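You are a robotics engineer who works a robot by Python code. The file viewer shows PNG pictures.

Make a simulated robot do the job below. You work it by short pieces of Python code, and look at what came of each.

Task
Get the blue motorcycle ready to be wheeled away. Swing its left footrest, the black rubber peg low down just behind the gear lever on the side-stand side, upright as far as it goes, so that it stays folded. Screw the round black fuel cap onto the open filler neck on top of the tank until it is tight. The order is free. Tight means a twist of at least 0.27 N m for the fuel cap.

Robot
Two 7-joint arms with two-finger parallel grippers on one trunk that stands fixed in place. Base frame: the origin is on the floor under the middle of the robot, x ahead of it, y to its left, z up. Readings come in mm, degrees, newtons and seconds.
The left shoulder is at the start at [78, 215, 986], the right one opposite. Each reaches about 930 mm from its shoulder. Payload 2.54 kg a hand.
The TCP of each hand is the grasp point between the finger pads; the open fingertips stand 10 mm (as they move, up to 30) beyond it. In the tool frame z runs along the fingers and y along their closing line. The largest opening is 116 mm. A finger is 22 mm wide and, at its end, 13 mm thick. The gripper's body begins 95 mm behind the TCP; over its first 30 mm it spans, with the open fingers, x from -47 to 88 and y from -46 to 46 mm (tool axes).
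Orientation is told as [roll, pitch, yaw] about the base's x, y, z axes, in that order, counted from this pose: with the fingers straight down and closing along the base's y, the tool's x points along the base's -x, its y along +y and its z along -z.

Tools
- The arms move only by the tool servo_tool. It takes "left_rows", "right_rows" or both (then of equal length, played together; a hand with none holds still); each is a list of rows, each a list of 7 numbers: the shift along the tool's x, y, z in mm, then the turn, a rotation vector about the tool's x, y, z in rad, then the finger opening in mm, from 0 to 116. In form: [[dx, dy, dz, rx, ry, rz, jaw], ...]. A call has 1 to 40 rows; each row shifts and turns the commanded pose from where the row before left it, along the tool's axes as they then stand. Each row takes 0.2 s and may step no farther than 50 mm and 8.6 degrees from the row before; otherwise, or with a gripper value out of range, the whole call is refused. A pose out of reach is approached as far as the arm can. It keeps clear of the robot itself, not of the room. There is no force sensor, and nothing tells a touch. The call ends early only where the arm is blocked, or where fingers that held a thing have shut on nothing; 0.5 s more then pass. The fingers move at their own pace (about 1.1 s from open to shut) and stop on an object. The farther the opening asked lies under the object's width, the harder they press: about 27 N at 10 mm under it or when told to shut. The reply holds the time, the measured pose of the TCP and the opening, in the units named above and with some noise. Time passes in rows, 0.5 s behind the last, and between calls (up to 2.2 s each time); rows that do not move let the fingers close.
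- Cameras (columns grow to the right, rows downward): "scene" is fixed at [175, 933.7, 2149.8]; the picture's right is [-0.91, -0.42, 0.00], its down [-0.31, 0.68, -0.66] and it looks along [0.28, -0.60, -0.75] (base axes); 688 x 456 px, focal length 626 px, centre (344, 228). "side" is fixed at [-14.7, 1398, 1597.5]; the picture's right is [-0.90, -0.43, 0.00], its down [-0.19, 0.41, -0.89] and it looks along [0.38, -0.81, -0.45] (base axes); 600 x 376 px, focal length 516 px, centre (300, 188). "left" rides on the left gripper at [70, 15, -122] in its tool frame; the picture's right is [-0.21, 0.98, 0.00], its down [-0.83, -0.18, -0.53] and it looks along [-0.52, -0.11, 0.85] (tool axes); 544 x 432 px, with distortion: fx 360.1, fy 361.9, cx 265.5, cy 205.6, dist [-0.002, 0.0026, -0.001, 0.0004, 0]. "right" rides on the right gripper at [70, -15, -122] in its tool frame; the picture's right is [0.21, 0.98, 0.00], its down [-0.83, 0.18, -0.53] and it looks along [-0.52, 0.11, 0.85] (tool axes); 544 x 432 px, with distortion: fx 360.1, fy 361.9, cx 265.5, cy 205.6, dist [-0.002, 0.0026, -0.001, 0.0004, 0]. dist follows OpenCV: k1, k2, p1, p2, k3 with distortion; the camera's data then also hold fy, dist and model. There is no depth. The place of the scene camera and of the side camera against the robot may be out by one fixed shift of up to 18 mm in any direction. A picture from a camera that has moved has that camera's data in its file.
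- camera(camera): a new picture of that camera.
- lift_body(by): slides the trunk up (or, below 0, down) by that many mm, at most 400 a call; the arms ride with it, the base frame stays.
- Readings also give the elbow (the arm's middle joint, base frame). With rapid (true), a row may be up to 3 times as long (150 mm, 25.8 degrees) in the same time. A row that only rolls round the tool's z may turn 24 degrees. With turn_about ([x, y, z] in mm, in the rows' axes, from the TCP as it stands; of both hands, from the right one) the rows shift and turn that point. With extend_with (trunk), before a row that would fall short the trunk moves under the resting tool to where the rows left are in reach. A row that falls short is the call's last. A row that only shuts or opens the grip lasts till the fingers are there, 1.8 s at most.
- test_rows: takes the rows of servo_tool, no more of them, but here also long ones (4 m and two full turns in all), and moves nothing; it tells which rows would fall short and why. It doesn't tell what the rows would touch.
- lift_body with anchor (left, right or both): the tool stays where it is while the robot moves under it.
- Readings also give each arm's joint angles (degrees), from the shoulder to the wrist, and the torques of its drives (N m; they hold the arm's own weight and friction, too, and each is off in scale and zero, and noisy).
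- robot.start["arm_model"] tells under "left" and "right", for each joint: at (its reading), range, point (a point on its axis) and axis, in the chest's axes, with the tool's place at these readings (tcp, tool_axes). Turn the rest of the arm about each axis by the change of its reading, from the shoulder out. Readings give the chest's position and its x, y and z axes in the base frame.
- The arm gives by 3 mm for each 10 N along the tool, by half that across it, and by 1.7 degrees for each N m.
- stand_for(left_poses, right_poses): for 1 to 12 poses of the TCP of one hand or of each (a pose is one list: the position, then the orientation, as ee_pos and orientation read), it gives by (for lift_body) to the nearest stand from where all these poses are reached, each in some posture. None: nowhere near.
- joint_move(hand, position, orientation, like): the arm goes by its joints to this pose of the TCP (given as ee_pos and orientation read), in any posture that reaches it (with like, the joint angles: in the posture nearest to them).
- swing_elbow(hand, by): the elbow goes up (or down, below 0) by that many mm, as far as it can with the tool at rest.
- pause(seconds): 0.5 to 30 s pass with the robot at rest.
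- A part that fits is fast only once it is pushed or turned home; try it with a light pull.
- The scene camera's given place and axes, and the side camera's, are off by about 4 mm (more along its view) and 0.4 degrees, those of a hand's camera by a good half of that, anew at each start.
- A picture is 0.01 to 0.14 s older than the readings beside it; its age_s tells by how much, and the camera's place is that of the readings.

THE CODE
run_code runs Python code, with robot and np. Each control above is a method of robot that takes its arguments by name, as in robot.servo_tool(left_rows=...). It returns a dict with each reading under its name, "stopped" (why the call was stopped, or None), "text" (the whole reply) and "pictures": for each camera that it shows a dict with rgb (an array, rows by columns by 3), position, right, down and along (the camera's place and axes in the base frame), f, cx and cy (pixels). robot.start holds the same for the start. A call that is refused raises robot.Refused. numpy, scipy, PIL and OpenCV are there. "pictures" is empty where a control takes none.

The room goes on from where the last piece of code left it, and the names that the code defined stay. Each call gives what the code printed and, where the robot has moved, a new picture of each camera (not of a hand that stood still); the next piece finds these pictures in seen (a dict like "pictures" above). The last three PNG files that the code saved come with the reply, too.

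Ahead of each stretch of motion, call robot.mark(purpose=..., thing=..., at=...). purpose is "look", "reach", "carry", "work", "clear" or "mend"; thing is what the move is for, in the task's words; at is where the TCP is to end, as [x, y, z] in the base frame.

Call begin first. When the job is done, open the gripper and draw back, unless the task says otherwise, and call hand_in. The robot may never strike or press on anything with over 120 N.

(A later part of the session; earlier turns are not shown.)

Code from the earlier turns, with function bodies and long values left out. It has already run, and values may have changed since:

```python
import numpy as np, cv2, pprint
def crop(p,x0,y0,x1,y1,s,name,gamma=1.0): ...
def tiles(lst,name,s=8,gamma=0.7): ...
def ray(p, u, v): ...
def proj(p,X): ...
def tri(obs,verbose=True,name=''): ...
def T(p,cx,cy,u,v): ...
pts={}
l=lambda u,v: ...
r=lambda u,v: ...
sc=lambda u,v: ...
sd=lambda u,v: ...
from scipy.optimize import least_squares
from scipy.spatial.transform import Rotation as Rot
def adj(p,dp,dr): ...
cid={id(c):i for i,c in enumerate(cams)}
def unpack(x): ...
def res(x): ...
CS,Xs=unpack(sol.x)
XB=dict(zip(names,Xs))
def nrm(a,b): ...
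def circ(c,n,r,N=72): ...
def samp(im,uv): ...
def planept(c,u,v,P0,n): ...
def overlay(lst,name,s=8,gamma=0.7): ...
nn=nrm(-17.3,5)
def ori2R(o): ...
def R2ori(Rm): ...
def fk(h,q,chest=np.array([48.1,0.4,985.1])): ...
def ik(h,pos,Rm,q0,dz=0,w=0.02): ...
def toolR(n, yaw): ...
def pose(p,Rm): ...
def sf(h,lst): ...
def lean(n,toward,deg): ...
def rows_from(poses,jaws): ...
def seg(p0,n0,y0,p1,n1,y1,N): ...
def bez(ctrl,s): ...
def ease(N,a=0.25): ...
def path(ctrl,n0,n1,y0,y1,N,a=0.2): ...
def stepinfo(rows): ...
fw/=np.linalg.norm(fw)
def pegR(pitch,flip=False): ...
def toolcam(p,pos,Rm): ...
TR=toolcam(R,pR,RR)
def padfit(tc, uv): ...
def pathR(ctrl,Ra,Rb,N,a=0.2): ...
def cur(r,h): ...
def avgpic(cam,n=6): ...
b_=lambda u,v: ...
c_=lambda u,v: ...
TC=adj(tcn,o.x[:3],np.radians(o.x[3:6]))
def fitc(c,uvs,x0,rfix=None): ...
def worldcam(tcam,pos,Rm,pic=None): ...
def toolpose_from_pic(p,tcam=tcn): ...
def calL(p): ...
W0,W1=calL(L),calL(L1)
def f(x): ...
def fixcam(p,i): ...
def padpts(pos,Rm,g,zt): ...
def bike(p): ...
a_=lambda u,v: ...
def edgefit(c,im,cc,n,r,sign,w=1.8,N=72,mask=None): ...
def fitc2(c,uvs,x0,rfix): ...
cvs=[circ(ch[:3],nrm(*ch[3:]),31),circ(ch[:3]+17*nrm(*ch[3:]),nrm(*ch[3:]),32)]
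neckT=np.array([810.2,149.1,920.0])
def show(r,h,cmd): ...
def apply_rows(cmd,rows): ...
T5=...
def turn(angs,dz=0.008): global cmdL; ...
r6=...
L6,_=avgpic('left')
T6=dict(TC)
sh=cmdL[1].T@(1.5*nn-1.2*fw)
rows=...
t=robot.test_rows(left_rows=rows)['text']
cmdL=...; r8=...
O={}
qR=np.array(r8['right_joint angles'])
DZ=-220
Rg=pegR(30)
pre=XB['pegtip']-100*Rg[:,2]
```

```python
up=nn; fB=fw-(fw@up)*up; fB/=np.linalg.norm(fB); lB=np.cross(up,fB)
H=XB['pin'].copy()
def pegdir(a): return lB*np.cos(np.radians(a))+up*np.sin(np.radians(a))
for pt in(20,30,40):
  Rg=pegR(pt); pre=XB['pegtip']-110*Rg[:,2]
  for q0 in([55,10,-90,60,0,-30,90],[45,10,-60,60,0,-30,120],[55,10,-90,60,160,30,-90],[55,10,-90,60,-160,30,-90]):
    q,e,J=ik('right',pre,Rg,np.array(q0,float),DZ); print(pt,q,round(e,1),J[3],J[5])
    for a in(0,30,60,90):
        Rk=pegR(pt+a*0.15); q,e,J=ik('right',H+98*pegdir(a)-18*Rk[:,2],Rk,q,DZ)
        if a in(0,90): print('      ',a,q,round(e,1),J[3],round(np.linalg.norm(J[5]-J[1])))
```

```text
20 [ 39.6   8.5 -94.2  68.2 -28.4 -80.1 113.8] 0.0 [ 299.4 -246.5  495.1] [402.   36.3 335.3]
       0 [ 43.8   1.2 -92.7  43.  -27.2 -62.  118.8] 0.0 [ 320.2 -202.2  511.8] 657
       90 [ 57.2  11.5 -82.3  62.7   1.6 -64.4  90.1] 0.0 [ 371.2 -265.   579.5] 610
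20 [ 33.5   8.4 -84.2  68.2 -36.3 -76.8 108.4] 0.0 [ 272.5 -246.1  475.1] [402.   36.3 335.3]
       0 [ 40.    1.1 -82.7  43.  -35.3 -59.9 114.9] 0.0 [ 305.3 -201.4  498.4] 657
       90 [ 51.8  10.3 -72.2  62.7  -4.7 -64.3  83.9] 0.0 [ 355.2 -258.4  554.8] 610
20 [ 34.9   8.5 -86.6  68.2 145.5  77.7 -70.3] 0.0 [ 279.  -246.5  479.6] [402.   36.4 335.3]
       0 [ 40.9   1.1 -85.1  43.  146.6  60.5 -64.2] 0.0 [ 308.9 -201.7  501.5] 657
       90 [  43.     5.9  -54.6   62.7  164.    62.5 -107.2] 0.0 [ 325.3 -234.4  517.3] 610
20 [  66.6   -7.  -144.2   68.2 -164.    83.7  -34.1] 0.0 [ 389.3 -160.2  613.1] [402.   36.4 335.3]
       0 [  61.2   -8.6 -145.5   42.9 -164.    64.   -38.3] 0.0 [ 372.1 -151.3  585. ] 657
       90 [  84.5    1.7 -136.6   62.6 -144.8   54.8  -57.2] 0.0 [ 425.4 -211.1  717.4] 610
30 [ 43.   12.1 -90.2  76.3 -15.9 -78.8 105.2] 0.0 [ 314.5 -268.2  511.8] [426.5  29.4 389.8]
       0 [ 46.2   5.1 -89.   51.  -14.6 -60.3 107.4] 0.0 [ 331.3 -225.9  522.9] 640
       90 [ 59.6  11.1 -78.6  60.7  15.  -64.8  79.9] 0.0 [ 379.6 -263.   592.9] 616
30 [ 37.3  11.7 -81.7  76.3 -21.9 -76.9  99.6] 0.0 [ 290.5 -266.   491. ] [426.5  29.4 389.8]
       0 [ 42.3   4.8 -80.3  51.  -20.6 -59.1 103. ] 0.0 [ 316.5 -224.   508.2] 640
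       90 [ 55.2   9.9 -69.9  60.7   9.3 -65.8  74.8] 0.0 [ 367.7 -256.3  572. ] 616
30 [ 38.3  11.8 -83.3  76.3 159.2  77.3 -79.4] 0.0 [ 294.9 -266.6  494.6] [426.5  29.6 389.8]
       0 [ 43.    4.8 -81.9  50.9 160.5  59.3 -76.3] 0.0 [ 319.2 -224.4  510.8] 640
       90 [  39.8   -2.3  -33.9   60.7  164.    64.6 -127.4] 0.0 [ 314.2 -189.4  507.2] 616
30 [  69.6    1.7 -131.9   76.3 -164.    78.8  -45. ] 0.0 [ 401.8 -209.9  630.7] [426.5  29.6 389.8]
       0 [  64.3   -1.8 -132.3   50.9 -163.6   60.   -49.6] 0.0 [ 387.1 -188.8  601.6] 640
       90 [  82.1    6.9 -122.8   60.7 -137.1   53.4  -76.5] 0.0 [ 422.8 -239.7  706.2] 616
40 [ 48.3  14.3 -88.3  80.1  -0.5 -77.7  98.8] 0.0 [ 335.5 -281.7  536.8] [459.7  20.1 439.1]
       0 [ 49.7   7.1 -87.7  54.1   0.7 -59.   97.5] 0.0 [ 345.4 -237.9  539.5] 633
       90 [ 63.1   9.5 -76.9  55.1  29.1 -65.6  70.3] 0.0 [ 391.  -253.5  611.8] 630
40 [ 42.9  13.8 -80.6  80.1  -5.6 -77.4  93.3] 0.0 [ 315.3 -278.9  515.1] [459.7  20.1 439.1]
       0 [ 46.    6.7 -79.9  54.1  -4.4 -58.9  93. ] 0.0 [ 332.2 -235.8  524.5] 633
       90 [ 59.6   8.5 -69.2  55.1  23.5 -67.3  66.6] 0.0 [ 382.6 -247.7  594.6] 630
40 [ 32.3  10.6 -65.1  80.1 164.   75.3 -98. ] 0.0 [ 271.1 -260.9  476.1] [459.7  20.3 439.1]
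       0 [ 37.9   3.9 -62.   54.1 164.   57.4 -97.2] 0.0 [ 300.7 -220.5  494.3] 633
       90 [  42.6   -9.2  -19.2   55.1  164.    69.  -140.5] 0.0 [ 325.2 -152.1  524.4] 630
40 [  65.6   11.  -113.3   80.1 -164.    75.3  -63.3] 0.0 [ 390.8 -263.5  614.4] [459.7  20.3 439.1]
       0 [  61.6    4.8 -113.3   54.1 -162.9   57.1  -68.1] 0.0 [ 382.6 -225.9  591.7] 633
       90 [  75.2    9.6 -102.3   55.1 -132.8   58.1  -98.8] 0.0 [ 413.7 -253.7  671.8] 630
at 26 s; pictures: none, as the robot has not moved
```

```python
PT=35
Rg=pegR(PT); gp=H+98*pegdir(-1)-19*Rg[:,2]; pre=gp-85*Rg[:,2]
qT,e,J=ik('right',pre,Rg,np.array([45,13,-80,78,-8,-78,102.]),DZ); print(qT,e,pre,gp)
chL=np.array([48,0,765.])
def report(qs,ch):
    a=fk('right',qs[0],ch)[0];b=fk('right',qs[-1],ch)[0];d=(b-a)/np.linalg.norm(b-a)
    for q in qs:
        p,Rm,J,_=fk('right',q,ch); off=(p-a)-d*((p-a)@d)
        print('tcp',p.round(),'bike',bike(p).round(),'off',round(np.linalg.norm(off)),'z',Rm[:,2],'x',Rm[:,0],'wrist',J[5].round(),'elb',J[3].round())
report([qR+(qT-qR)*s for s in np.linspace(0,1,13)],chL)
```

```text
[ 44.1  13.1 -84.6  76.6  -9.9 -75.8  98.3] 0.0004199055059885052 [645.1 -32.2 283.7] [712.2 -51.  235. ]
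tcp [ 405. -259.  881.] bike [-502.  278.   49.] off 0 z [-0. -0. -1.] x [-1. -0.  0.] wrist [ 406. -259. 1116.] elb [ 128. -438. 1031.]
tcp [ 457. -294.  870.] bike [-522.  226.   20.] off 61 z [ 0.2  0.3 -0.9] x [-0.9  0.5  0. ] wrist [ 412. -370. 1088.] elb [ 108. -485.  987.]
tcp [ 510. -340.  858.] bike [-552.  169.  -11.] off 131 z [ 0.4  0.5 -0.7] x [-0.5  0.8  0.3] wrist [ 415. -466. 1031.] elb [  94. -522.  933.]
tcp [ 562. -393.  833.] bike [-589.  115.  -55.] off 205 z [ 0.6  0.6 -0.5] x [-0.1  0.7  0.7] wrist [ 419. -538.  951.] elb [  88. -549.  872.]
tcp [ 610. -445.  786.] bike [-626.   72. -118.] off 277 z [ 0.8  0.6 -0.3] x [0.2 0.3 1. ] wrist [ 428. -578.  854.] elb [  91. -563.  808.]
tcp [ 652. -482.  715.] bike [-650.   46. -201.] off 337 z [ 0.9  0.4 -0.2] x [ 0.3 -0.3  0.9] wrist [ 444. -584.  751.] elb [ 104. -564.  743.]
tcp [ 689. -490.  624.] bike [-649.   38. -299.] off 372 z [ 1.   0.3 -0.1] x [ 0.3 -0.8  0.5] wrist [ 464. -554.  651.] elb [ 125. -552.  682.]
tcp [ 716. -463.  525.] bike [-615.   50. -399.] off 375 z [ 1.   0.1 -0.2] x [ 0.1 -1.   0. ] wrist [ 486. -493.  564.] elb [ 154. -528.  628.]
tcp [ 731. -401.  431.] bike [-551.   81. -487.] off 341 z [ 1.   0.  -0.3] x [-0.1 -0.9 -0.4] wrist [ 505. -407.  495.] elb [ 187. -493.  582.]
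tcp [ 731. -314.  355.] bike [-467.  128. -552.] off 275 z [ 0.9 -0.  -0.4] x [-0.3 -0.7 -0.7] wrist [ 515. -303.  448.] elb [ 224. -448.  548.]
tcp [ 714. -214.  305.] bike [-376.  184. -587.] off 188 z [ 0.9 -0.1 -0.5] x [-0.5 -0.4 -0.8] wrist [ 512. -192.  422.] elb [ 260. -396.  526.]
tcp [ 684. -117.  281.] bike [-290.  244. -593.] off 92 z [ 0.8 -0.2 -0.6] x [-0.6 -0.1 -0.8] wrist [494. -82. 414.] elb [ 293. -337.  516.]
tcp [645. -33. 284.] bike [-219.  301. -572.] off 0 z [ 0.8 -0.2 -0.6] x [-0.6  0.2 -0.8] wrist [460.  19. 418.] elb [ 320. -275.  518.]
at 26 s; pictures: none, as the robot has not moved
```

```python
for PT,back in((40,85),(50,100),(60,120)):
  Rg=pegR(PT); gp=H+98*pegdir(-1)-19*Rg[:,2]; pre=gp-back*Rg[:,2]
  for q0 in([72,5,-128,78,-150,72,-55],[82,0,-145,78,-130,72,-50]):
    qT,e,J=ik('right',pre,Rg,np.array(q0,float),DZ); print(PT,qT,e,pre,J[3])
  report([qR+(qT-qR)*s for s in np.linspace(0,1,9)],chL)
```

```text
40 [  75.3    5.9 -127.4   77.7 -153.6   69.   -54.3] 0.0005525154165748823 [650.5 -33.7 290.9] [ 413.3 -234.8  664.4]
40 [  83.4   -2.2 -142.3   77.7 -143.7   62.8  -43.2] 0.002297271108714896 [650.5 -33.7 290.9] [ 423.2 -188.7  709.5]
tcp [ 405. -259.  881.] bike [-502.  278.   49.] off 0 z [-0. -0. -1.] x [-1. -0.  0.] wrist [ 406. -259. 1116.] elb [ 128. -438. 1031.]
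tcp [ 431. -423.  816.] bike [-653.  233.  -34.] off 178 z [ 0.1  0.1 -1. ] x [-0.8  0.5 -0. ] wrist [ 405. -452. 1048.] elb [  84. -512.  950.]
tcp [ 436. -514.  672.] bike [-740.  249. -180.] off 313 z [ 0.1  0.2 -1. ] x [-0.5  0.8  0.1] wrist [ 413. -567.  900.] elb [  76. -556.  846.]
tcp [ 449. -500.  501.] bike [-723.  293. -346.] off 365 z [-0.   0.3 -1. ] x [-0.3  0.9  0.3] wrist [ 450. -568.  726.] elb [ 110. -563.  741.]
tcp [ 470. -404.  359.] bike [-625.  342. -479.] off 336 z [-0.1  0.3 -1. ] x [-0.3  0.9  0.3] wrist [ 502. -465.  584.] elb [ 177. -534.  658.]
tcp [ 492. -282.  270.] bike [-501.  381. -560.] off 268 z [-0.2  0.1 -1. ] x [-0.4  0.9  0.2] wrist [ 534. -303.  501.] elb [ 262. -473.  615.]
tcp [ 521. -177.  232.] bike [-392.  393. -596.] off 197 z [-0.  -0.1 -1. ] x [-0.6  0.8 -0.1] wrist [ 526. -144.  464.] elb [ 342. -389.  614.]
tcp [ 574. -100.  237.] bike [-303.  363. -600.] off 114 z [ 0.3 -0.3 -0.9] x [-0.7  0.5 -0.4] wrist [493. -33. 448.] elb [ 400. -291.  650.]
tcp [650. -34. 291.] bike [-219.  293. -566.] off 0 z [ 0.7 -0.2 -0.6] x [-0.6  0.2 -0.8] wrist [477.  15. 442.] elb [ 423. -189.  709.]
50 [  79.7    9.6 -122.5   80.2 -141.    64.4  -65. ] 0.0026559063898571123 [653.5 -34.5 315.2] [ 418.5 -256.4  692.6]
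50 [  88.6    2.2 -137.6   80.2 -132.1   56.2  -55.1] 0.0020089633900844182 [653.5 -34.5 315.2] [ 427.9 -214.3  742. ]
tcp [ 405. -259.  881.] bike [-502.  278.   49.] off 0 z [-0. -0. -1.] x [-1. -0.  0.] wrist [ 406. -259. 1116.] elb [ 128. -438. 1031.]
tcp [ 431. -413.  825.] bike [-643.  232.  -25.] off 165 z [ 0.1  0.1 -1. ] x [-0.9  0.5 -0. ] wrist [ 401. -446. 1055.] elb [  82. -511.  954.]
tcp [ 444. -501.  696.] bike [-724.  237. -159.] off 293 z [ 0.2  0.3 -1. ] x [-0.6  0.8  0.1] wrist [ 406. -560.  920.] elb [  73. -554.  853.]
tcp [ 470. -489.  539.] bike [-706.  265. -315.] off 341 z [ 0.1  0.3 -0.9] x [-0.4  0.9  0.3] wrist [ 446. -568.  759.] elb [ 106. -564.  751.]
tcp [ 503. -394.  406.] bike [-606.  300. -443.] off 306 z [-0.   0.3 -0.9] x [-0.4  0.9  0.3] wrist [ 505. -476.  627.] elb [ 174. -539.  673.]
tcp [ 531. -266.  322.] bike [-475.  333. -521.] off 226 z [-0.1  0.2 -1. ] x [-0.5  0.9  0.2] wrist [ 548. -323.  550.] elb [ 260. -484.  634.]
tcp [ 554. -154.  282.] bike [-361.  353. -556.] off 150 z [ 0.  0. -1.] x [-0.6  0.8  0. ] wrist [ 551. -165.  517.] elb [ 343. -406.  638.]
tcp [590. -79. 278.] bike [-279.  341. -565.] off 86 z [ 0.3 -0.1 -1. ] x [-0.8  0.6 -0.3] wrist [526. -49. 502.] elb [ 403. -313.  679.]
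tcp [653. -35. 315.] bike [-219.  283. -544.] off 0 z [ 0.6 -0.2 -0.8] x [-0.7  0.2 -0.6] wrist [508.   6. 495.] elb [ 428. -215.  742.]
60 [  82.3   12.9 -115.8   79.  -126.7   62.9  -79.6] 0.0063261800077893966 [660.2 -36.4 344.5] [ 419.  -275.3  710.2]
60 [  91.6    6.8 -131.2   79.  -116.9   53.2  -72.6] 0.0060927681488221214 [660.2 -36.4 344.5] [ 427.6 -241.1  762. ]
tcp [ 405. -259.  881.] bike [-502.  278.   49.] off 0 z [-0. -0. -1.] x [-1. -0.  0.] wrist [ 406. -259. 1116.] elb [ 128. -438. 1031.]
tcp [ 431. -402.  835.] bike [-633.  232.  -14.] off 153 z [ 0.1  0.2 -1. ] x [-0.9  0.5 -0.1] wrist [ 397. -441. 1064.] elb [  80. -508.  957.]
tcp [ 449. -488.  722.] bike [-711.  228. -134.] off 273 z [ 0.2  0.3 -0.9] x [-0.7  0.7  0.1] wrist [ 400. -558.  941.] elb [  69. -552.  860.]
tcp [ 482. -482.  580.] bike [-696.  243. -279.] off 321 z [ 0.2  0.4 -0.9] x [-0.5  0.8  0.3] wrist [ 440. -577.  791.] elb [ 101. -565.  762.]
tcp [ 525. -393.  456.] bike [-599.  265. -402.] off 288 z [ 0.1  0.4 -0.9] x [-0.5  0.8  0.4] wrist [ 504. -499.  665.] elb [ 168. -545.  687.]
tcp [ 559. -265.  374.] bike [-467.  292. -479.] off 205 z [-0.   0.4 -0.9] x [-0.5  0.8  0.3] wrist [ 559. -357.  591.] elb [ 254. -496.  649.]
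tcp [ 580. -148.  332.] bike [-348.  316. -516.] off 124 z [ 0.   0.2 -1. ] x [-0.7  0.7  0.2] wrist [ 578. -201.  561.] elb [ 337. -423.  655.]
tcp [606. -72. 319.] bike [-268.  315. -530.] off 68 z [ 0.2  0.  -1. ] x [-0.8  0.5 -0.1] wrist [564. -76. 550.] elb [ 400. -336.  697.]
tcp [660. -37. 344.] bike [-219.  267. -519.] off 0 z [ 0.5 -0.1 -0.9] x [-0.8  0.2 -0.5] wrist [547.  -5. 548.] elb [ 428. -242.  762.]
at 26 s; pictures: none, as the robot has not moved
```

```python
chH=np.array(r8['chest position']); pRc,RRc=cur(r8,'right')
PT=48;Rg=pegR(PT); gp=H+98*pegdir(-1)-19*Rg[:,2]; pre=gp-85*Rg[:,2]
qT,e,J=ik('right',pre,Rg,np.array([72,5,-128,78,-150,72,-55.]),DZ); print(qT,e)
def jpath(qs,ch,start):
    P_=[fk('right',q,ch)[:2] for q in qs]
    return [start]+[(p,Rot.from_matrix(Rm).as_matrix()) for p,Rm in P_]
for N in(36,40):
    ps=jpath([qR+(qT-qR)*s for s in ease(N,0.12)],chH,(pRc,RRc))
    rows=rows_from(ps,[60]*40); print(stepinfo(rows),robot.test_rows(right_rows=rows)['text'])
park=np.array([470,120,1200.])
ps=[cmdL]+path([cmdL[0],cmdL[0]+150*nn,park],nn,nrm(-12,3),172,172,14,0.25)
rows=rows_from(ps,[85]*40); print(stepinfo(rows),robot.test_rows(left_rows=rows)['text'])
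q=np.array(r8['left_joint angles'])
for p_,R_ in ps[1:]: q,e,J=ik('left',p_,R_,q,50)
print(q,e,J[3],J[5])
```

```text
[  78.     8.4 -123.8   77.4 -143.8   63.5  -63.2] 0.0022366083689928985
(36, np.float64(42.34610851550473), np.float64(7.615277504634246)) every row is in reach
(40, np.float64(37.94006334232009), np.float64(6.676526799328861)) every row is in reach
(14, np.float64(52.805256228508384), np.float64(0.5300612647149802)) every row is in reach
[ 148.4   32.6 -103.8   86.7  -50.2  102.    46.9] 0.00013702738743250778 [ 242.2  387.4 1292.7] [ 421.1  131.9 1429.5]
at 26 s; pictures: scene, side
```

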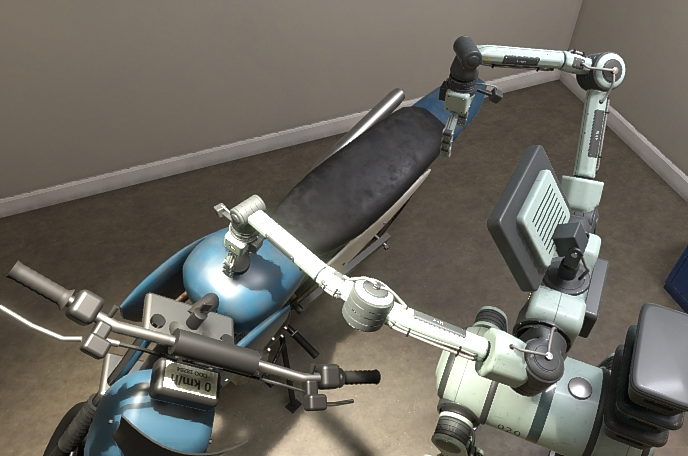

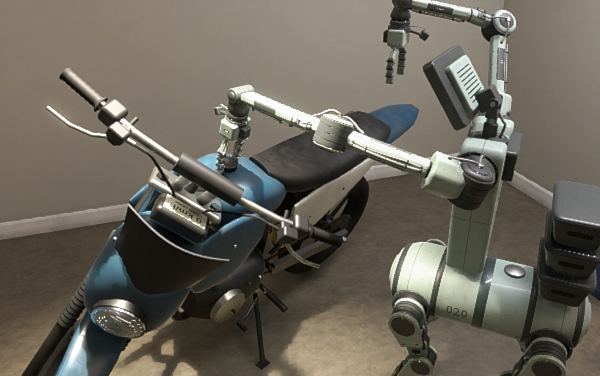

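```python
park=np.array([510,100,1205.]); npk=nrm(-31,8)
robot.mark(purpose='clear',thing='fuel cap',at=[float(v) for v in park])
ps=[cmdL]+path([cmdL[0],cmdL[0]+190*nn,park],nn,npk,172,172,14,0.25)
rows=[[0,0,0,0,0,0,84]]+rows_from(ps,[90]*40); t=robot.test_rows(left_rows=rows)['text']; print(stepinfo(rows),t)
if t.startswith('every'):
    r9=robot.servo_tool(left_rows=rows); cmdL=ps[-1]; show(r9,'left',cmdL); print(r9['left_elbow'])
    e_=np.array(r9['left_elbow'])-[0,0,270]
    A_=np.array([385,240,805.]);B_=np.array([958,570,1292.]); s_=np.clip((e_-A_)@(B_-A_)/((B_-A_)@(B_-A_)),0,1); dd=np.linalg.norm(e_-A_-s_*(B_-A_)); print('elbow to bar',dd)
    if not r9['stopped'] and dd>180:
        robot.mark(purpose='reach',thing='left footrest',at=[float(v) for v in gp])
        r10=robot.lift_body(by=-265); print(r10['text'])
        SD4=fixcam(avgpic('side')[0],3);SC4=fixcam(avgpic('scene')[0],2)
        cw=[circ(neckT+6*nn,nn,31,36)]
        overlay([(SD4,230,160,30,cw),(SC4,240,258,30,cw)],'b.png',s=10)
```

```text
(15, np.float64(44.78084613185988), np.float64(1.3105524550495273)) every row is in reach
t 30.6 stopped None gap 89.9 pos [ 510.6   99.4 1203.1] 
  err tool [-0.4  0.4  2. ] rot [-0.2  0.1 -0.1] 
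  q [151.8, 35.9, -106.4, 96.4, -61.5, 84.1, 50.7] 
  tau [12.16, -2.51, 5.98, -4.99, -0.58, -0.49, -0.1] [48.2, -0.1, 1035.0]
[222.6, 406.8, 1293.4]
elbow to bar 308.1677994693034
t: 34.4
left_ee_pos: [512.2, 100.6, 938.5]
left_orientation: [3.3, 31.6, 172.9]
left_finger_gap: 89.9
left_joint angles: [151.8, 35.8, -106.4, 96.2, -61.5, 84.1, 50.6]
left_joint torques: [11.71, -1.96, 5.83, -5.03, -0.74, -0.67, -0.1]
left_elbow: [220.7, 403.1, 1028.1]
right_ee_pos: [406.0, -259.1, 887.4]
right_orientation: [0.0, 0.0, 0.1]
right_finger_gap: 116.0
right_joint angles: [-7.4, 138.5, 38.9, 98.2, -37.2, 101.8, -145.2]
right_joint torques: [7.85, 5.28, 5.19, -6.77, 0.04, 0.0, 0.03]
right_elbow: [127.9, -440.2, 1036.4]
trunk travel left (down, up): [-7.0, 282.0]
chest position: [48.9, -0.2, 770.6]
chest axes: [[1.0, 0.0, -0.0001], [0.0, 1.0, 0.0], [0.0001, 0.0, 1.0]]
side pos sd [0. 0. 0.] [ -14.7 1398.  1597.5]
scene pos sd [0. 0. 0.] [ 175.   933.7 2149.8]
at 34 s; pictures: scene, right, left, side, b.png
```

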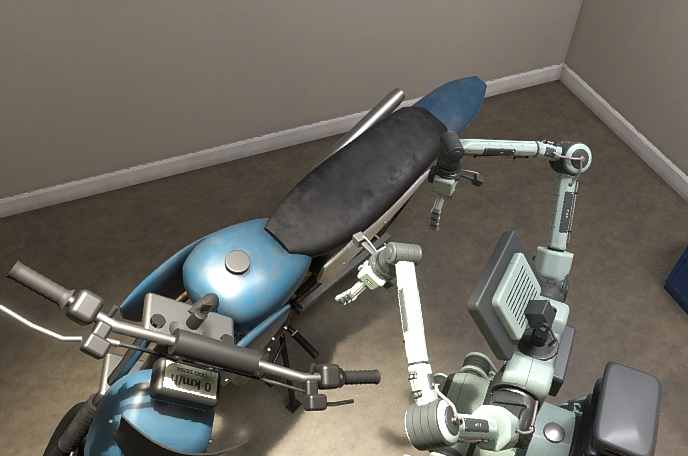

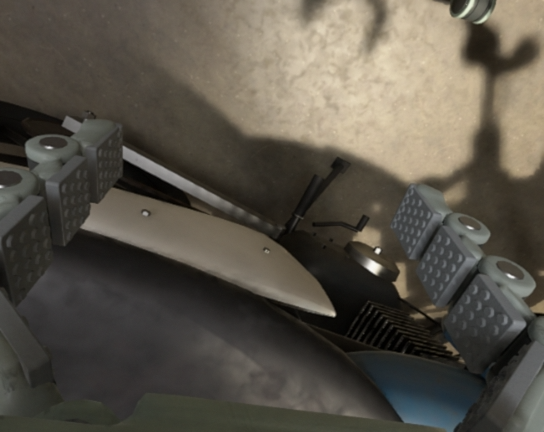

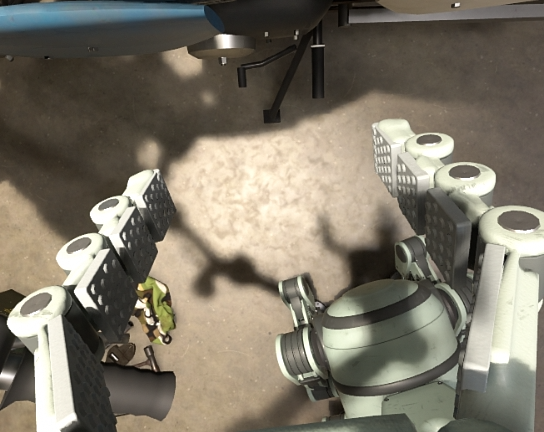

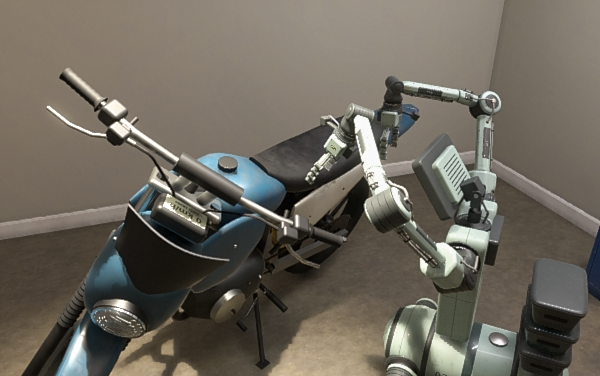

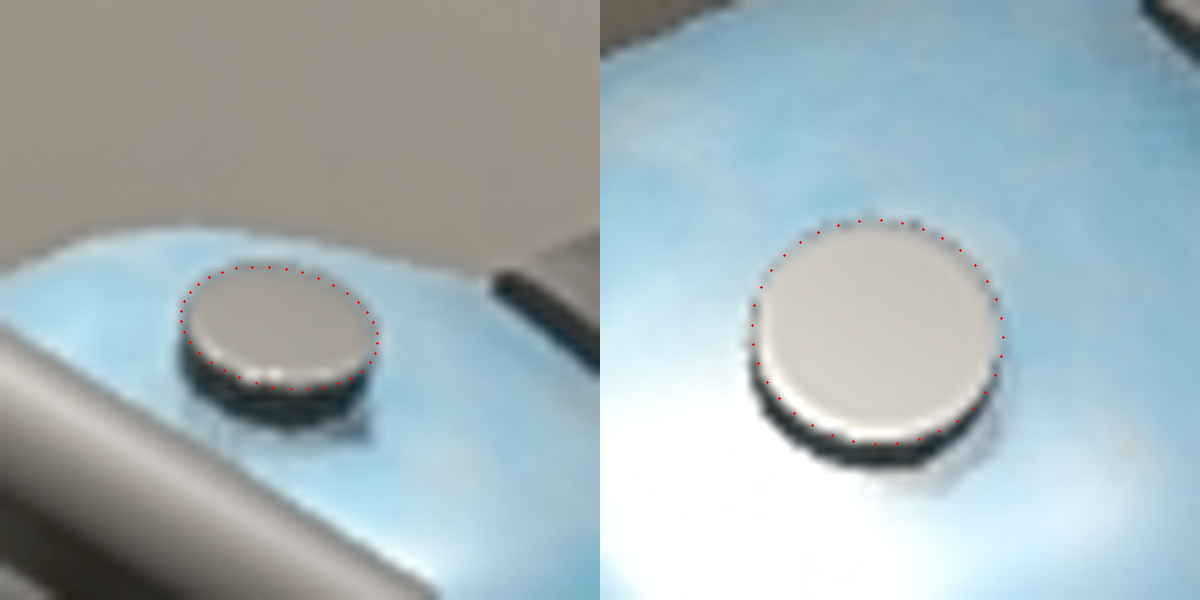

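```python
L10,_=avgpic('left');R10,_=avgpic('right');W10=calL(L10)
def pegcurves(H,a,Ln=113,r=13):
    d=pegdir(a); e1=fB; e2=np.cross(d,e1); t=np.linspace(0,2*np.pi,20,endpoint=False)
    ring=r*(np.outer(np.cos(t),e1)+np.outer(np.sin(t),e2))
    return [H+Ln*d+ring, np.array([H+s*fB for s in np.linspace(-17,17,7)])]
pc=pegcurves(H,-2)
overlay([(W10,310,55,50,pc),(R10,305,205,50,pc),(SC4,300,350,50,pc),(SD4,270,300,50,pc)],'a.png',s=7,gamma=0.55)
chL=np.array(r10['chest position']); pRc,RRc=cur(r10,'right'); qR=np.array(r10['right_joint angles'])
PT=45;Rg=pegR(PT); gp=H+98*pegdir(-1)-19*Rg[:,2]; pre=gp-70*Rg[:,2]
qT,e,J=ik('right',pre,Rg,np.array([76,5,-128,78,-145,65,-58.]),chL[2]-985.1); print(qT,e)
ps=jpath([qR+(qT-qR)*s for s in ease(34,0.12)],chL,(pRc,RRc))
rows=rows_from(ps,[60]*40); print(stepinfo(rows),robot.test_rows(right_rows=rows)['text'])
for p_,R_ in ps[::3]:
    box=np.array([p_+R_@[x,y,z] for x in(-47,95) for y in(-46,46) for z in(-95,-140)]+[p_+R_@[0,y,25] for y in(-75,75)])
    B=bike(box); print(bike(p_).round(),'min l',B[np.argmin(B[:,1])].round(),'wrist',bike(p_-235*R_[:,2]).round())
# a more direct path?
for yb in(-300,-400,-500,-600):
    ps2=[(pRc,RRc)]+pathR([pRc,[420,yb,640],[500,-250,380],pre],RRc,Rg,30,0.15)
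    rows2=rows_from(ps2,[60]*40); print(yb,stepinfo(rows2),robot.test_rows(right_rows=rows2)['text'])
```

```text
left pos sd [0. 0. 0.] [ 505.    94.3 1079.4]
right pos sd [0. 0. 0.] [ 336.4 -275.5 1008.1]
[  76.6    5.5 -128.1   73.3 -146.6   61.9  -58.6] 0.0006990149205715993
(34, np.float64(46.52383136785112), np.float64(8.29669323008549)) every row is in reach
[-502.  275.   55.] min l [-534.  177.  170.] wrist [-502.  203.  278.]
[-546.  253.   38.] min l [-594.  166.  157.] wrist [-558.  189.  264.]
[-657.  223.  -28.] min l [-646.  135.  100.] wrist [-690.  173.  200.]
[-738.  227. -134.] min l [-757.  133.  -12.] wrist [-786.  177.   91.]
[-763.  252. -263.] min l [-800.  152. -151.] wrist [-817.  190.  -43.]
[-728.  285. -388.] min l [-771.  177. -286.] wrist [-780.  203. -174.]
[-651.  316. -490.] min l [-684.  200. -393.] wrist [-688.  219. -279.]
[-555.  339. -559.] min l [-566.  221. -459.] wrist [-564.  241. -345.]
[-457.  346. -598.] min l [-440.  242. -484.] wrist [-437.  276. -374.]
[-365.  334. -610.] min l [-323.  264. -478.] wrist [-330.  320. -378.]
[-277.  303. -597.] min l [-230.  274. -496.] wrist [-253.  364. -371.]
[-223.  279. -577.] min l [-148.  267. -600.] wrist [-221.  383. -367.]
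-300 (30, np.float64(31.344603451389705), np.float64(1.860455291840331)) right hand would fall short: row 20, 21, 22, 23, 24, 25, 26, 27, 28, 29 (row 20: joint 1, 2 at its end (1 is at the shoulder); short by 16.0 mm and 1.0 degrees; another posture of the arm reaches the last pose; with extend_with the robot looks for a place from which the rows are in reach)
-400 (30, np.float64(32.61410348409517), np.float64(1.860455291840331)) right hand would fall short: row 20, 21, 22, 23, 24, 25, 26, 27, 28, 29 (row 20: joint 1, 2 at its end (1 is at the shoulder); short by 4.0 mm and 0.0 degrees; another posture of the arm reaches the last pose; with extend_with the robot looks for a place from which the rows are in reach)
-500 (30, np.float64(34.65156991191439), np.float64(1.860455291840331)) right hand would fall short: row 21, 22, 23, 24, 25, 26, 27, 28, 29 (row 21: joint 1, 2 at its end (1 is at the shoulder); short by 26.0 mm and 1.0 degrees; another posture of the arm reaches the last pose; with extend_with the robot looks for a place from which the rows are in reach)
-600 (30, np.float64(39.39933627938558), np.float64(1.860455291840331)) right hand would fall short: row 21, 22, 23, 24, 25, 26, 27, 28, 29 (row 21: joint 1, 2 at its end (1 is at the shoulder); short by 17.0 mm and 1.0 degrees; another posture of the arm reaches the last pose; with extend_with the robot looks for a place from which the rows are in reach)
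at 34 s; pictures: scene, side, a.png
```

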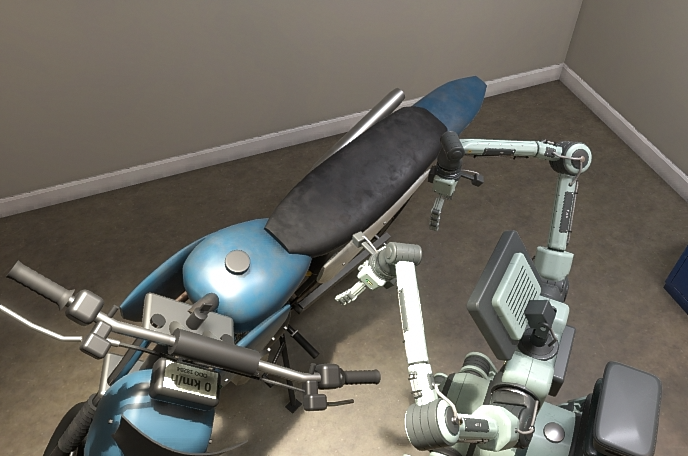

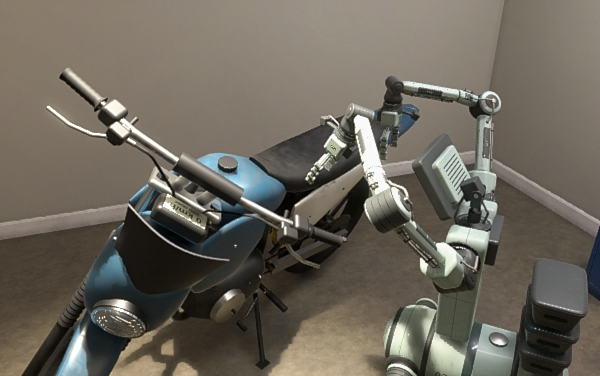

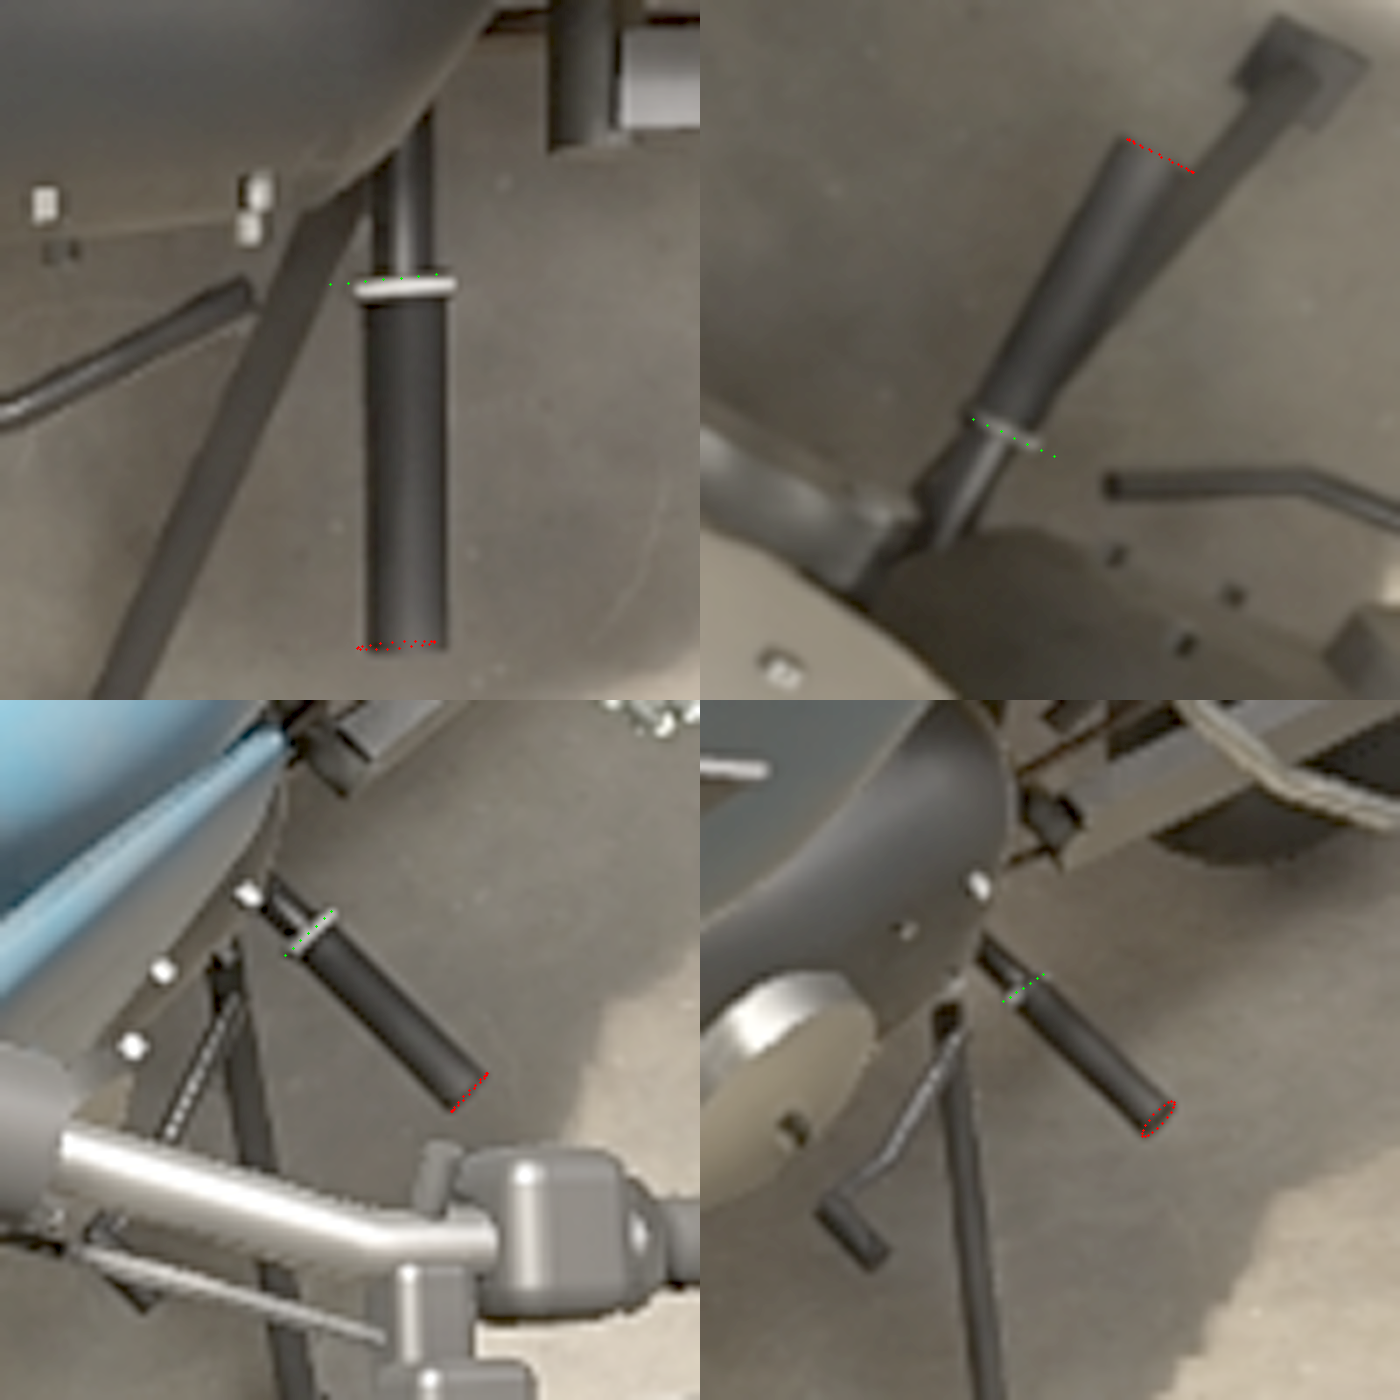

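```python
R10f=fixcam(R10,1)
tl=lambda u,v:(W10,260+u/7,5+v/7); tr=lambda u,v:(R10f,255+(u-700)/7,155+v/7)
def allobs(k): return [(W0,*pts[k][0][1:])]+[(CS[cid[id(p)]],u,v) for p,u,v in pts[k][1:]]
Hn=tri([tl(405,287),tr(1002,432)]+allobs('pin'),name='pin'); Tn=tri([tl(408,652),tr(1153,153)]+allobs('pegtip'),name='tip')
print(bike(Hn),bike(Tn))
pb=tri([(R10f,146,213),(CS[1],181,144)],name='panel bolt rear');print(bike(pb))
pb=tri([(R10f,267,251),(CS[1],266,181.5),(W10,457,4.5)],name='panel bolt front');print(bike(pb))
# silhouette rays of the seat / panel in bike coordinates
for c,u,v in((CS[2],432,170),(CS[2],486,92),(CS[2],470,125),(CS[1],16,85),(CS[1],0,68),(CS[1],60,92),(CS[1],60,110)):
    print((u,v),[bike(planept(c,u,v,neckT+h*nn,nn)).round() for h in(-100,-200,-300)])
def clear(qs):
    out=[]
    for q in qs:
        p_,R_,J,_=fk('right',q,chL)
        box=np.array([p_+R_@[x,y,z] for x in(-47,95) for y in(-46,46) for z in(-95,-140)]+[p_+R_@[0,y,25] for y in(-60,60)]+[J[5]-45*lB])
        B=bike(box); out.append((B[:,1]+np.maximum(0,B[:,2]+40)).min())
    return np.array(out)
def qpath(dq,ss): return [qR+(qT-qR)*s+dq[:7]*3*s*(1-s)**2+dq[7:]*3*s*s*(1-s) for s in ss]
ss=np.linspace(0,1,19)
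def f(dq):
    qs=qpath(dq,ss); c=clear(qs); P_=np.array([fk('right',q,chL)[0] for q in qs])
    return np.r_[np.maximum(0,225-c),0.25*dq,0.5*np.diff(P_,axis=0).ravel()]
o=least_squares(f,np.zeros(14),max_nfev=25); dq=o.x; print(dq); print(clear(qpath(dq,ss)))
report(qpath(dq,ss[::2]),chL)
ps=jpath(qpath(dq,ease(32,0.12)),chL,(pRc,RRc))
rows=rows_from(ps,[60]*40); print(stepinfo(rows),robot.test_rows(right_rows=rows)['text'])
```

```text
pin [816.  -81.3 255.6] [6.1, 0.9, 1.8, 1.4, 0.4, 3.1]
tip [713.5 -51.4 218.1] [4.2, 1.3, 2.1, 0.4, 1.3, 1.0]
[-220.2  140.  -653. ] [-219.1  253.1 -655.9]
panel bolt rear [ 603.2 -362.3  646.2] [0.7, 0.7]
[-548.3  142.6 -241.7]
panel bolt front [ 671.3 -197.1  593.1] [0.2, 0.5, 0.3]
[-370.8  139.  -298.7]
(432, 170) [array([-722.,  144., -100.]), array([-808.,  126., -200.]), array([-893.,  108., -300.])]
(486, 92) [array([-1158.,    68.,  -100.]), array([-1272.,    45.,  -200.]), array([-1387.,    22.,  -300.])]
(470, 125) [array([-982.,  118., -100.]), array([-1085.,    98.,  -200.]), array([-1187.,    79.,  -300.])]
(16, 85) [array([-746.,  142., -100.]), array([-789.,  123., -200.]), array([-832.,  105., -300.])]
(0, 68) [array([-767.,  152., -100.]), array([-814.,  136., -200.]), array([-861.,  120., -300.])]
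(60, 92) [array([-700.,  156., -100.]), array([-733.,  141., -200.]), array([-766.,  126., -300.])]
(60, 110) [array([-693.,  136., -100.]), array([-725.,  117., -200.]), array([-757.,   98., -300.])]
[ -7.4 -21.7  16.9  53.6  51.1 -63.6  -6.2  23.7  12.2   9.8  44.5 -34.8  19.6  -6.7]
[332.8 292.9 283.5 254.7 246.3 228.5 224.4 226.2 226.1 224.9 223.9 224.2 227.2 233.6 240.7 249.5 259.5 268.3 266.1]
tcp [ 406. -259.  886.] bike [-502.  276.   54.] off 0 z [-0. -0. -1.] x [-1. -0.  0.] wrist [ 407. -259. 1121.] elb [ 129. -438. 1037.]
tcp [ 420. -266.  809.] bike [-505.  285.  -25.] off 36 z [ 0.1  0.4 -0.9] x [-1.   0.2 -0.1] wrist [ 388. -363. 1021.] elb [  95. -519.  945.]
tcp [ 433. -259.  746.] bike [-495.  295.  -88.] off 54 z [ 0.2  0.6 -0.8] x [-0.9  0.4 -0. ] wrist [ 376. -400.  925.] elb [  84. -557.  847.]
tcp [ 453. -235.  685.] bike [-466.  301. -150.] off 57 z [ 0.3  0.7 -0.7] x [-0.9  0.4  0. ] wrist [ 385. -391.  847.] elb [ 105. -565.  760.]
tcp [ 483. -199.  622.] bike [-424.  302. -215.] off 46 z [ 0.3  0.6 -0.7] x [-0.9  0.5  0.1] wrist [ 412. -350.  788.] elb [ 152. -550.  697.]
tcp [ 521. -158.  554.] bike [-374.  299. -288.] off 32 z [ 0.3  0.5 -0.8] x [-0.9  0.5  0. ] wrist [ 449. -284.  739.] elb [ 215. -519.  661.]
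tcp [ 560. -121.  481.] bike [-327.  295. -366.] off 22 z [ 0.3  0.3 -0.9] x [-0.8  0.5 -0.1] wrist [ 483. -200.  688.] elb [ 283. -474.  651.]
tcp [597. -92. 407.] bike [-290.  292. -445.] off 18 z [ 0.4  0.1 -0.9] x [-0.8  0.5 -0.3] wrist [ 503. -112.  621.] elb [ 346. -412.  657.]
tcp [631. -72. 339.] bike [-261.  286. -518.] off 17 z [ 0.5 -0.1 -0.8] x [-0.8  0.4 -0.5] wrist [507. -41. 536.] elb [ 393. -333.  670.]
tcp [667. -39. 287.] bike [-219.  277. -576.] off 0 z [ 0.7 -0.2 -0.7] x [-0.7  0.2 -0.7] wrist [507.   6. 453.] elb [ 416. -233.  678.]
(32, np.float64(29.3013534495656), np.float64(8.144274216070926)) right hand would fall short: row 22, 23, 24, 25, 26, 27, 28, 29, 30, 31 (row 22: joint 1, 2 at its end (1 is at the shoulder); short by 3.0 mm and 0.0 degrees; another posture of the arm reaches the last pose; with extend_with the robot looks for a place from which the rows are in reach)
at 34 s; pictures: scene, side
```

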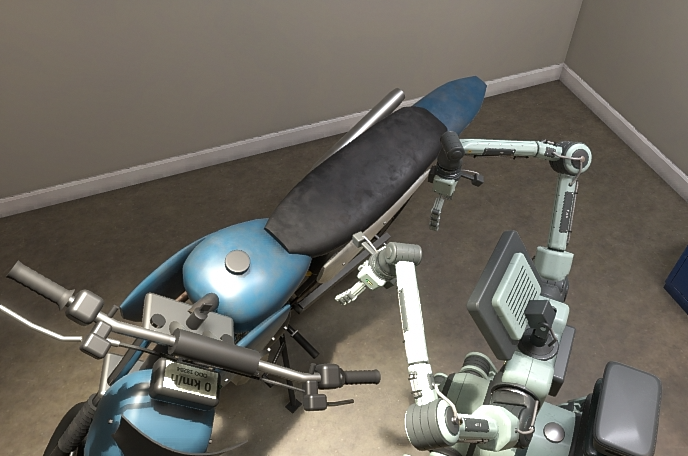

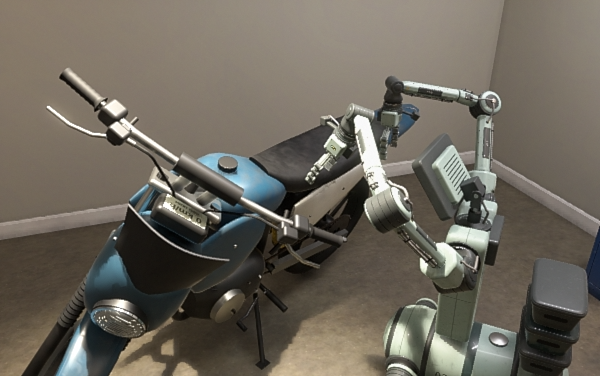

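```python
def clearP(ps):
    out=[]
    for p_,R_ in ps:
        box=np.array([p_+R_@[x,y,z] for x in(-47,95) for y in(-46,46) for z in(-95,-140)]+[p_+R_@[0,y,25] for y in(-60,60)]+[p_-235*R_[:,2]-45*lB])
        B=bike(box); out.append((B[:,1]+np.maximum(0,B[:,2]+40)).min())
    return min(out)
w0=pRc-235*RRc[:,2]; w1=pre-235*Rg[:,2]
cands={}
for xb,yb,xc,yc in((340,-500,440,-450),(340,-600,440,-450),(340,-700,440,-450),(340,-600,440,-600),(340,-700,440,-600),(340,-800,440,-600),(330,-800,440,-750),(280,-600,420,-500),(280,-700,420,-500),(330,-900,440,-600)):
    ps2=[(pRc,RRc)]+[(w+235*R_[:,2],R_) for w,R_ in pathR([w0,[xb,yb,950],[xc,yc,500],w1],RRc,Rg,34,0.12)]
    rows2=rows_from(ps2,[60]*40); t=robot.test_rows(right_rows=rows2)['text']; cands[(xb,yb,xc,yc)]=ps2
    print((xb,yb,xc,yc),stepinfo(rows2),round(clearP(ps2)),t[:130])
for k in(0.3,0.5,0.7):
    ps2=jpath(qpath(dq*k,ease(32,0.12)),chL,(pRc,RRc)); cands[k]=ps2
    rows2=rows_from(ps2,[60]*40); print(k,stepinfo(rows2),round(clearP(ps2)),robot.test_rows(right_rows=rows2)['text'][:130])
```

```text
(340, -500, 440, -450) (34, np.float64(39.50766641453763), np.float64(1.5889864987102968)) 206 right hand would fall short: row 24, 25, 26, 27, 28, 29, 30, 31, 32, 33 (row 24: joint 1, 2 at its end (1 is at the shoulder); sho
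(340, -600, 440, -450) (34, np.float64(40.87002777456759), np.float64(1.5889864987102968)) 195 every row is in reach
(340, -700, 440, -450) (34, np.float64(42.23773816927284), np.float64(1.5889864987102968)) 184 every row is in reach
(340, -600, 440, -600) (34, np.float64(50.82245641186006), np.float64(1.5889864987102968)) 188 every row is in reach
(340, -700, 440, -600) (34, np.float64(52.21690645963069), np.float64(1.5889864987102968)) 177 every row is in reach
(340, -800, 440, -600) (34, np.float64(53.61392034987565), np.float64(1.5889864987102968)) 163 every row is in reach
(330, -800, 440, -750) (34, np.float64(63.77079616125937), np.float64(1.5889864987102968)) 160 right hand would fall short: row 10, 11, 12, 13, 14, 15, 16, 17, 18, 25, 26, 27, 28, 29, 30, 31, 32, 33, 34 (row 10: joint 7 at it
(280, -600, 420, -500) (34, np.float64(44.7960158371056), np.float64(1.5889864987102968)) 219 every row is in reach
(280, -700, 420, -500) (34, np.float64(46.15577630819825), np.float64(1.5889864987102968)) 208 every row is in reach
(330, -900, 440, -600) (34, np.float64(55.043235377708754), np.float64(1.5889864987102968)) 156 right hand would fall short: row 10, 11, 12, 13, 14, 15, 16, 17, 25, 26, 27, 28, 29, 30, 31, 32, 33, 34 (row 10: joint 6, 7 at its
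0.3 (32, np.float64(41.227026439531855), np.float64(7.697143053952217)) 150 every row is in reach
0.5 (32, np.float64(36.8828551544536), np.float64(7.413725554914799)) 163 every row is in reach
0.7 (32, np.float64(32.868830668885536), np.float64(7.479419696784983)) 182 right hand would fall short: row 22, 23, 24, 25, 26, 27, 28, 29, 30, 31 (row 22: joint 1, 2 at its end (1 is at the shoulder); sho
at 34 s; pictures: scene, side
```

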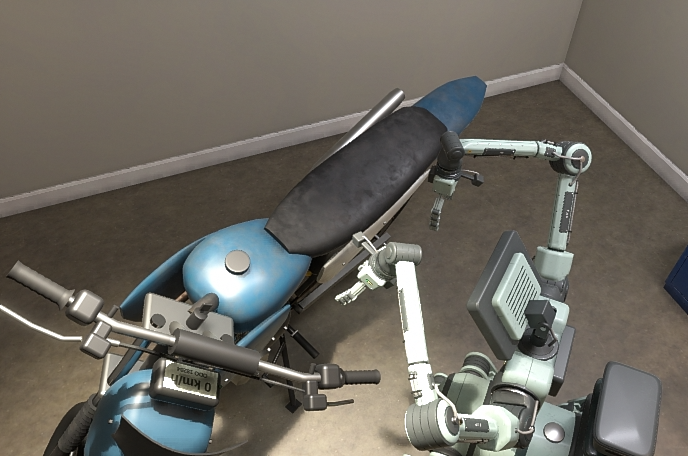

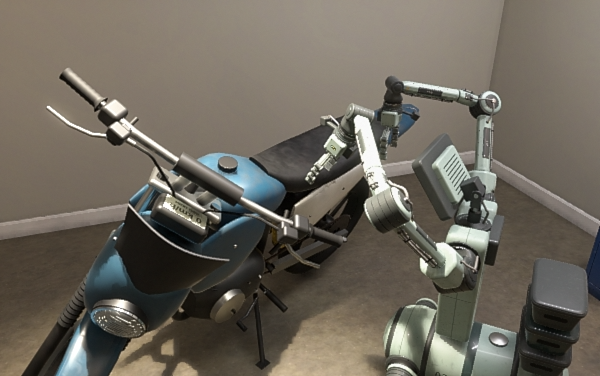

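```python
H=Hn-1.5*fB
def arcpose(a,rad=98,pt=None):
    Rk=pegR(PT if pt is None else pt); return H+rad*pegdir(a)-19*Rk[:,2],Rk
gp=arcpose(-1)[0]; pre=gp-70*Rg[:,2]; w1=pre-235*Rg[:,2]
def mk(N): return [(pRc,RRc)]+[(w+235*R_[:,2],R_) for w,R_ in pathR([w0,[280,-680,950],[420,-500,500],w1],RRc,Rg,N,0.12)]
ps=mk(32)
full=ps+[arcpose(a) for a in(-1,15,30,45,60,75,90,100)]
t=robot.test_rows(right_rows=rows_from(full,[60]*40))['text'];print(t)
print(np.array([bike(p_+28*R_[:,2]) for p_,R_ in ps[16:]]).round())
rows=rows_from(ps,list(np.linspace(116,56,11)[1:])+[56]*30);print(stepinfo(rows),clearP(ps))
tipB=np.array([bike(p_+28*R_[:,2]) for p_,R_ in ps]); near=tipB[tipB[:,0]>-300]
if t.startswith('every') and stepinfo(rows)[1]<50 and near[:,2].min()>-630:
    robot.mark(purpose='reach',thing='left footrest',at=[float(v) for v in gp])
    r11=robot.servo_tool(right_rows=rows); cmdR=ps[-1]; show(r11,'right',cmdR); print(r11['right_elbow'])
```

```text
every row is in reach
[[-710.  271. -356.]
 [-695.  270. -384.]
 [-677.  270. -412.]
 [-656.  269. -438.]
 [-631.  268. -463.]
 [-603.  267. -487.]
 [-572.  267. -508.]
 [-538.  266. -529.]
 [-501.  266. -546.]
 [-462.  265. -562.]
 [-420.  265. -575.]
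 [-375.  265. -586.]
 [-328.  265. -594.]
 [-282.  265. -599.]
 [-249.  266. -600.]
 [-229.  266. -600.]
 [-222.  266. -600.]]
(32, np.float64(47.99350659944718), np.float64(1.6879870497959737)) 211.8798329542755
t 41.5 stopped None gap 56.0 pos [667.2 -40.9 285.4] 
  err tool [-0.1  0.3  2. ] rot [ 0.1 -0.  -0. ] 
  q [65.0, 11.7, -108.7, 73.1, -158.7, 67.7, -71.6] 
  tau [16.94, -1.63, 7.32, 0.62, -0.96, 0.33, -0.01] [47.4, -0.6, 771.3]
[387.3, -268.3, 616.9]
at 42 s; pictures: scene, right, side
```

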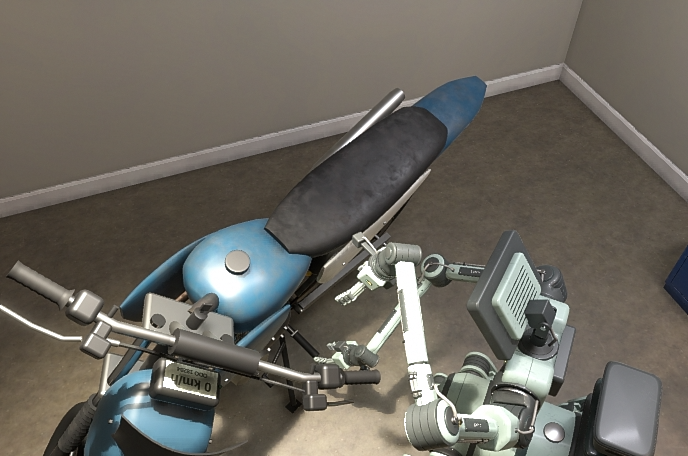

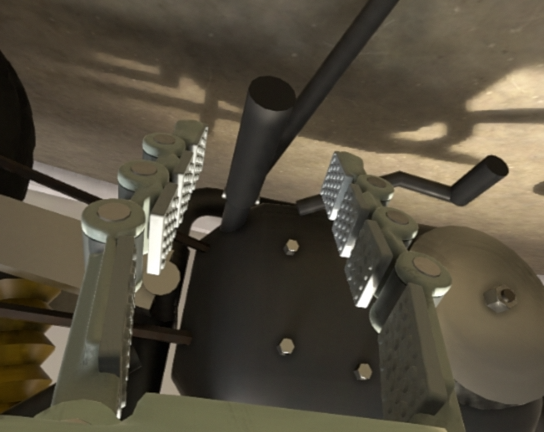

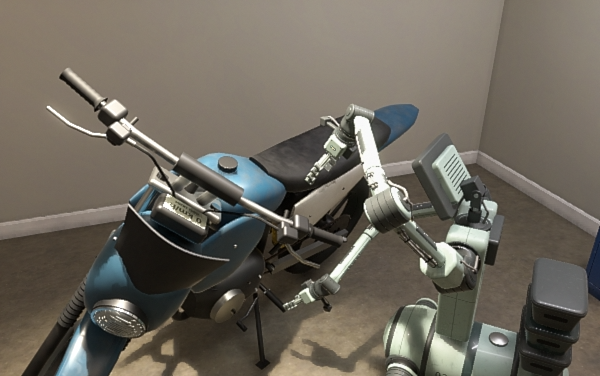

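```python
R11,_=avgpic('right'); L11,_=avgpic('left'); W11=calL(L11); SD4=fixcam(avgpic('side')[0],3);SC4=fixcam(avgpic('scene')[0],2)
pr_,Rr_=cur(r11,'right'); tcr=toolcam(R11,pr_,Rr_); print(tcr['position'],TR['position'],toolcam(R10,*cur(r10,'right'))['position'])
pc=pegcurves(H,-1.5)+[padpts(pr_,Rr_,29.5,28.5)]
overlay([(R11,262,150,100,pc)],'a.png',s=5,gamma=0.55)
overlay([(W11,315,85,50,pc),(SC4,310,350,50,pc),(SD4,280,300,50,pc),(R11,242,200,50,pc)],'b.png',s=7,gamma=0.55)
```

```text
right pos sd [0. 0. 0.] [532.8 -18.8 321.3]
left pos sd [0. 0. 0.] [ 506.3   94.1 1077.8]
side pos sd [0. 0. 0.] [ -14.7 1398.  1597.5]
scene pos sd [0. 0. 0.] [ 175.   933.7 2149.8]
[  70.4  -15.1 -121.1] [  68.5  -16.  -120.8] [  69.6  -16.3 -120.7]
at 42 s; pictures: a.png, b.png
```

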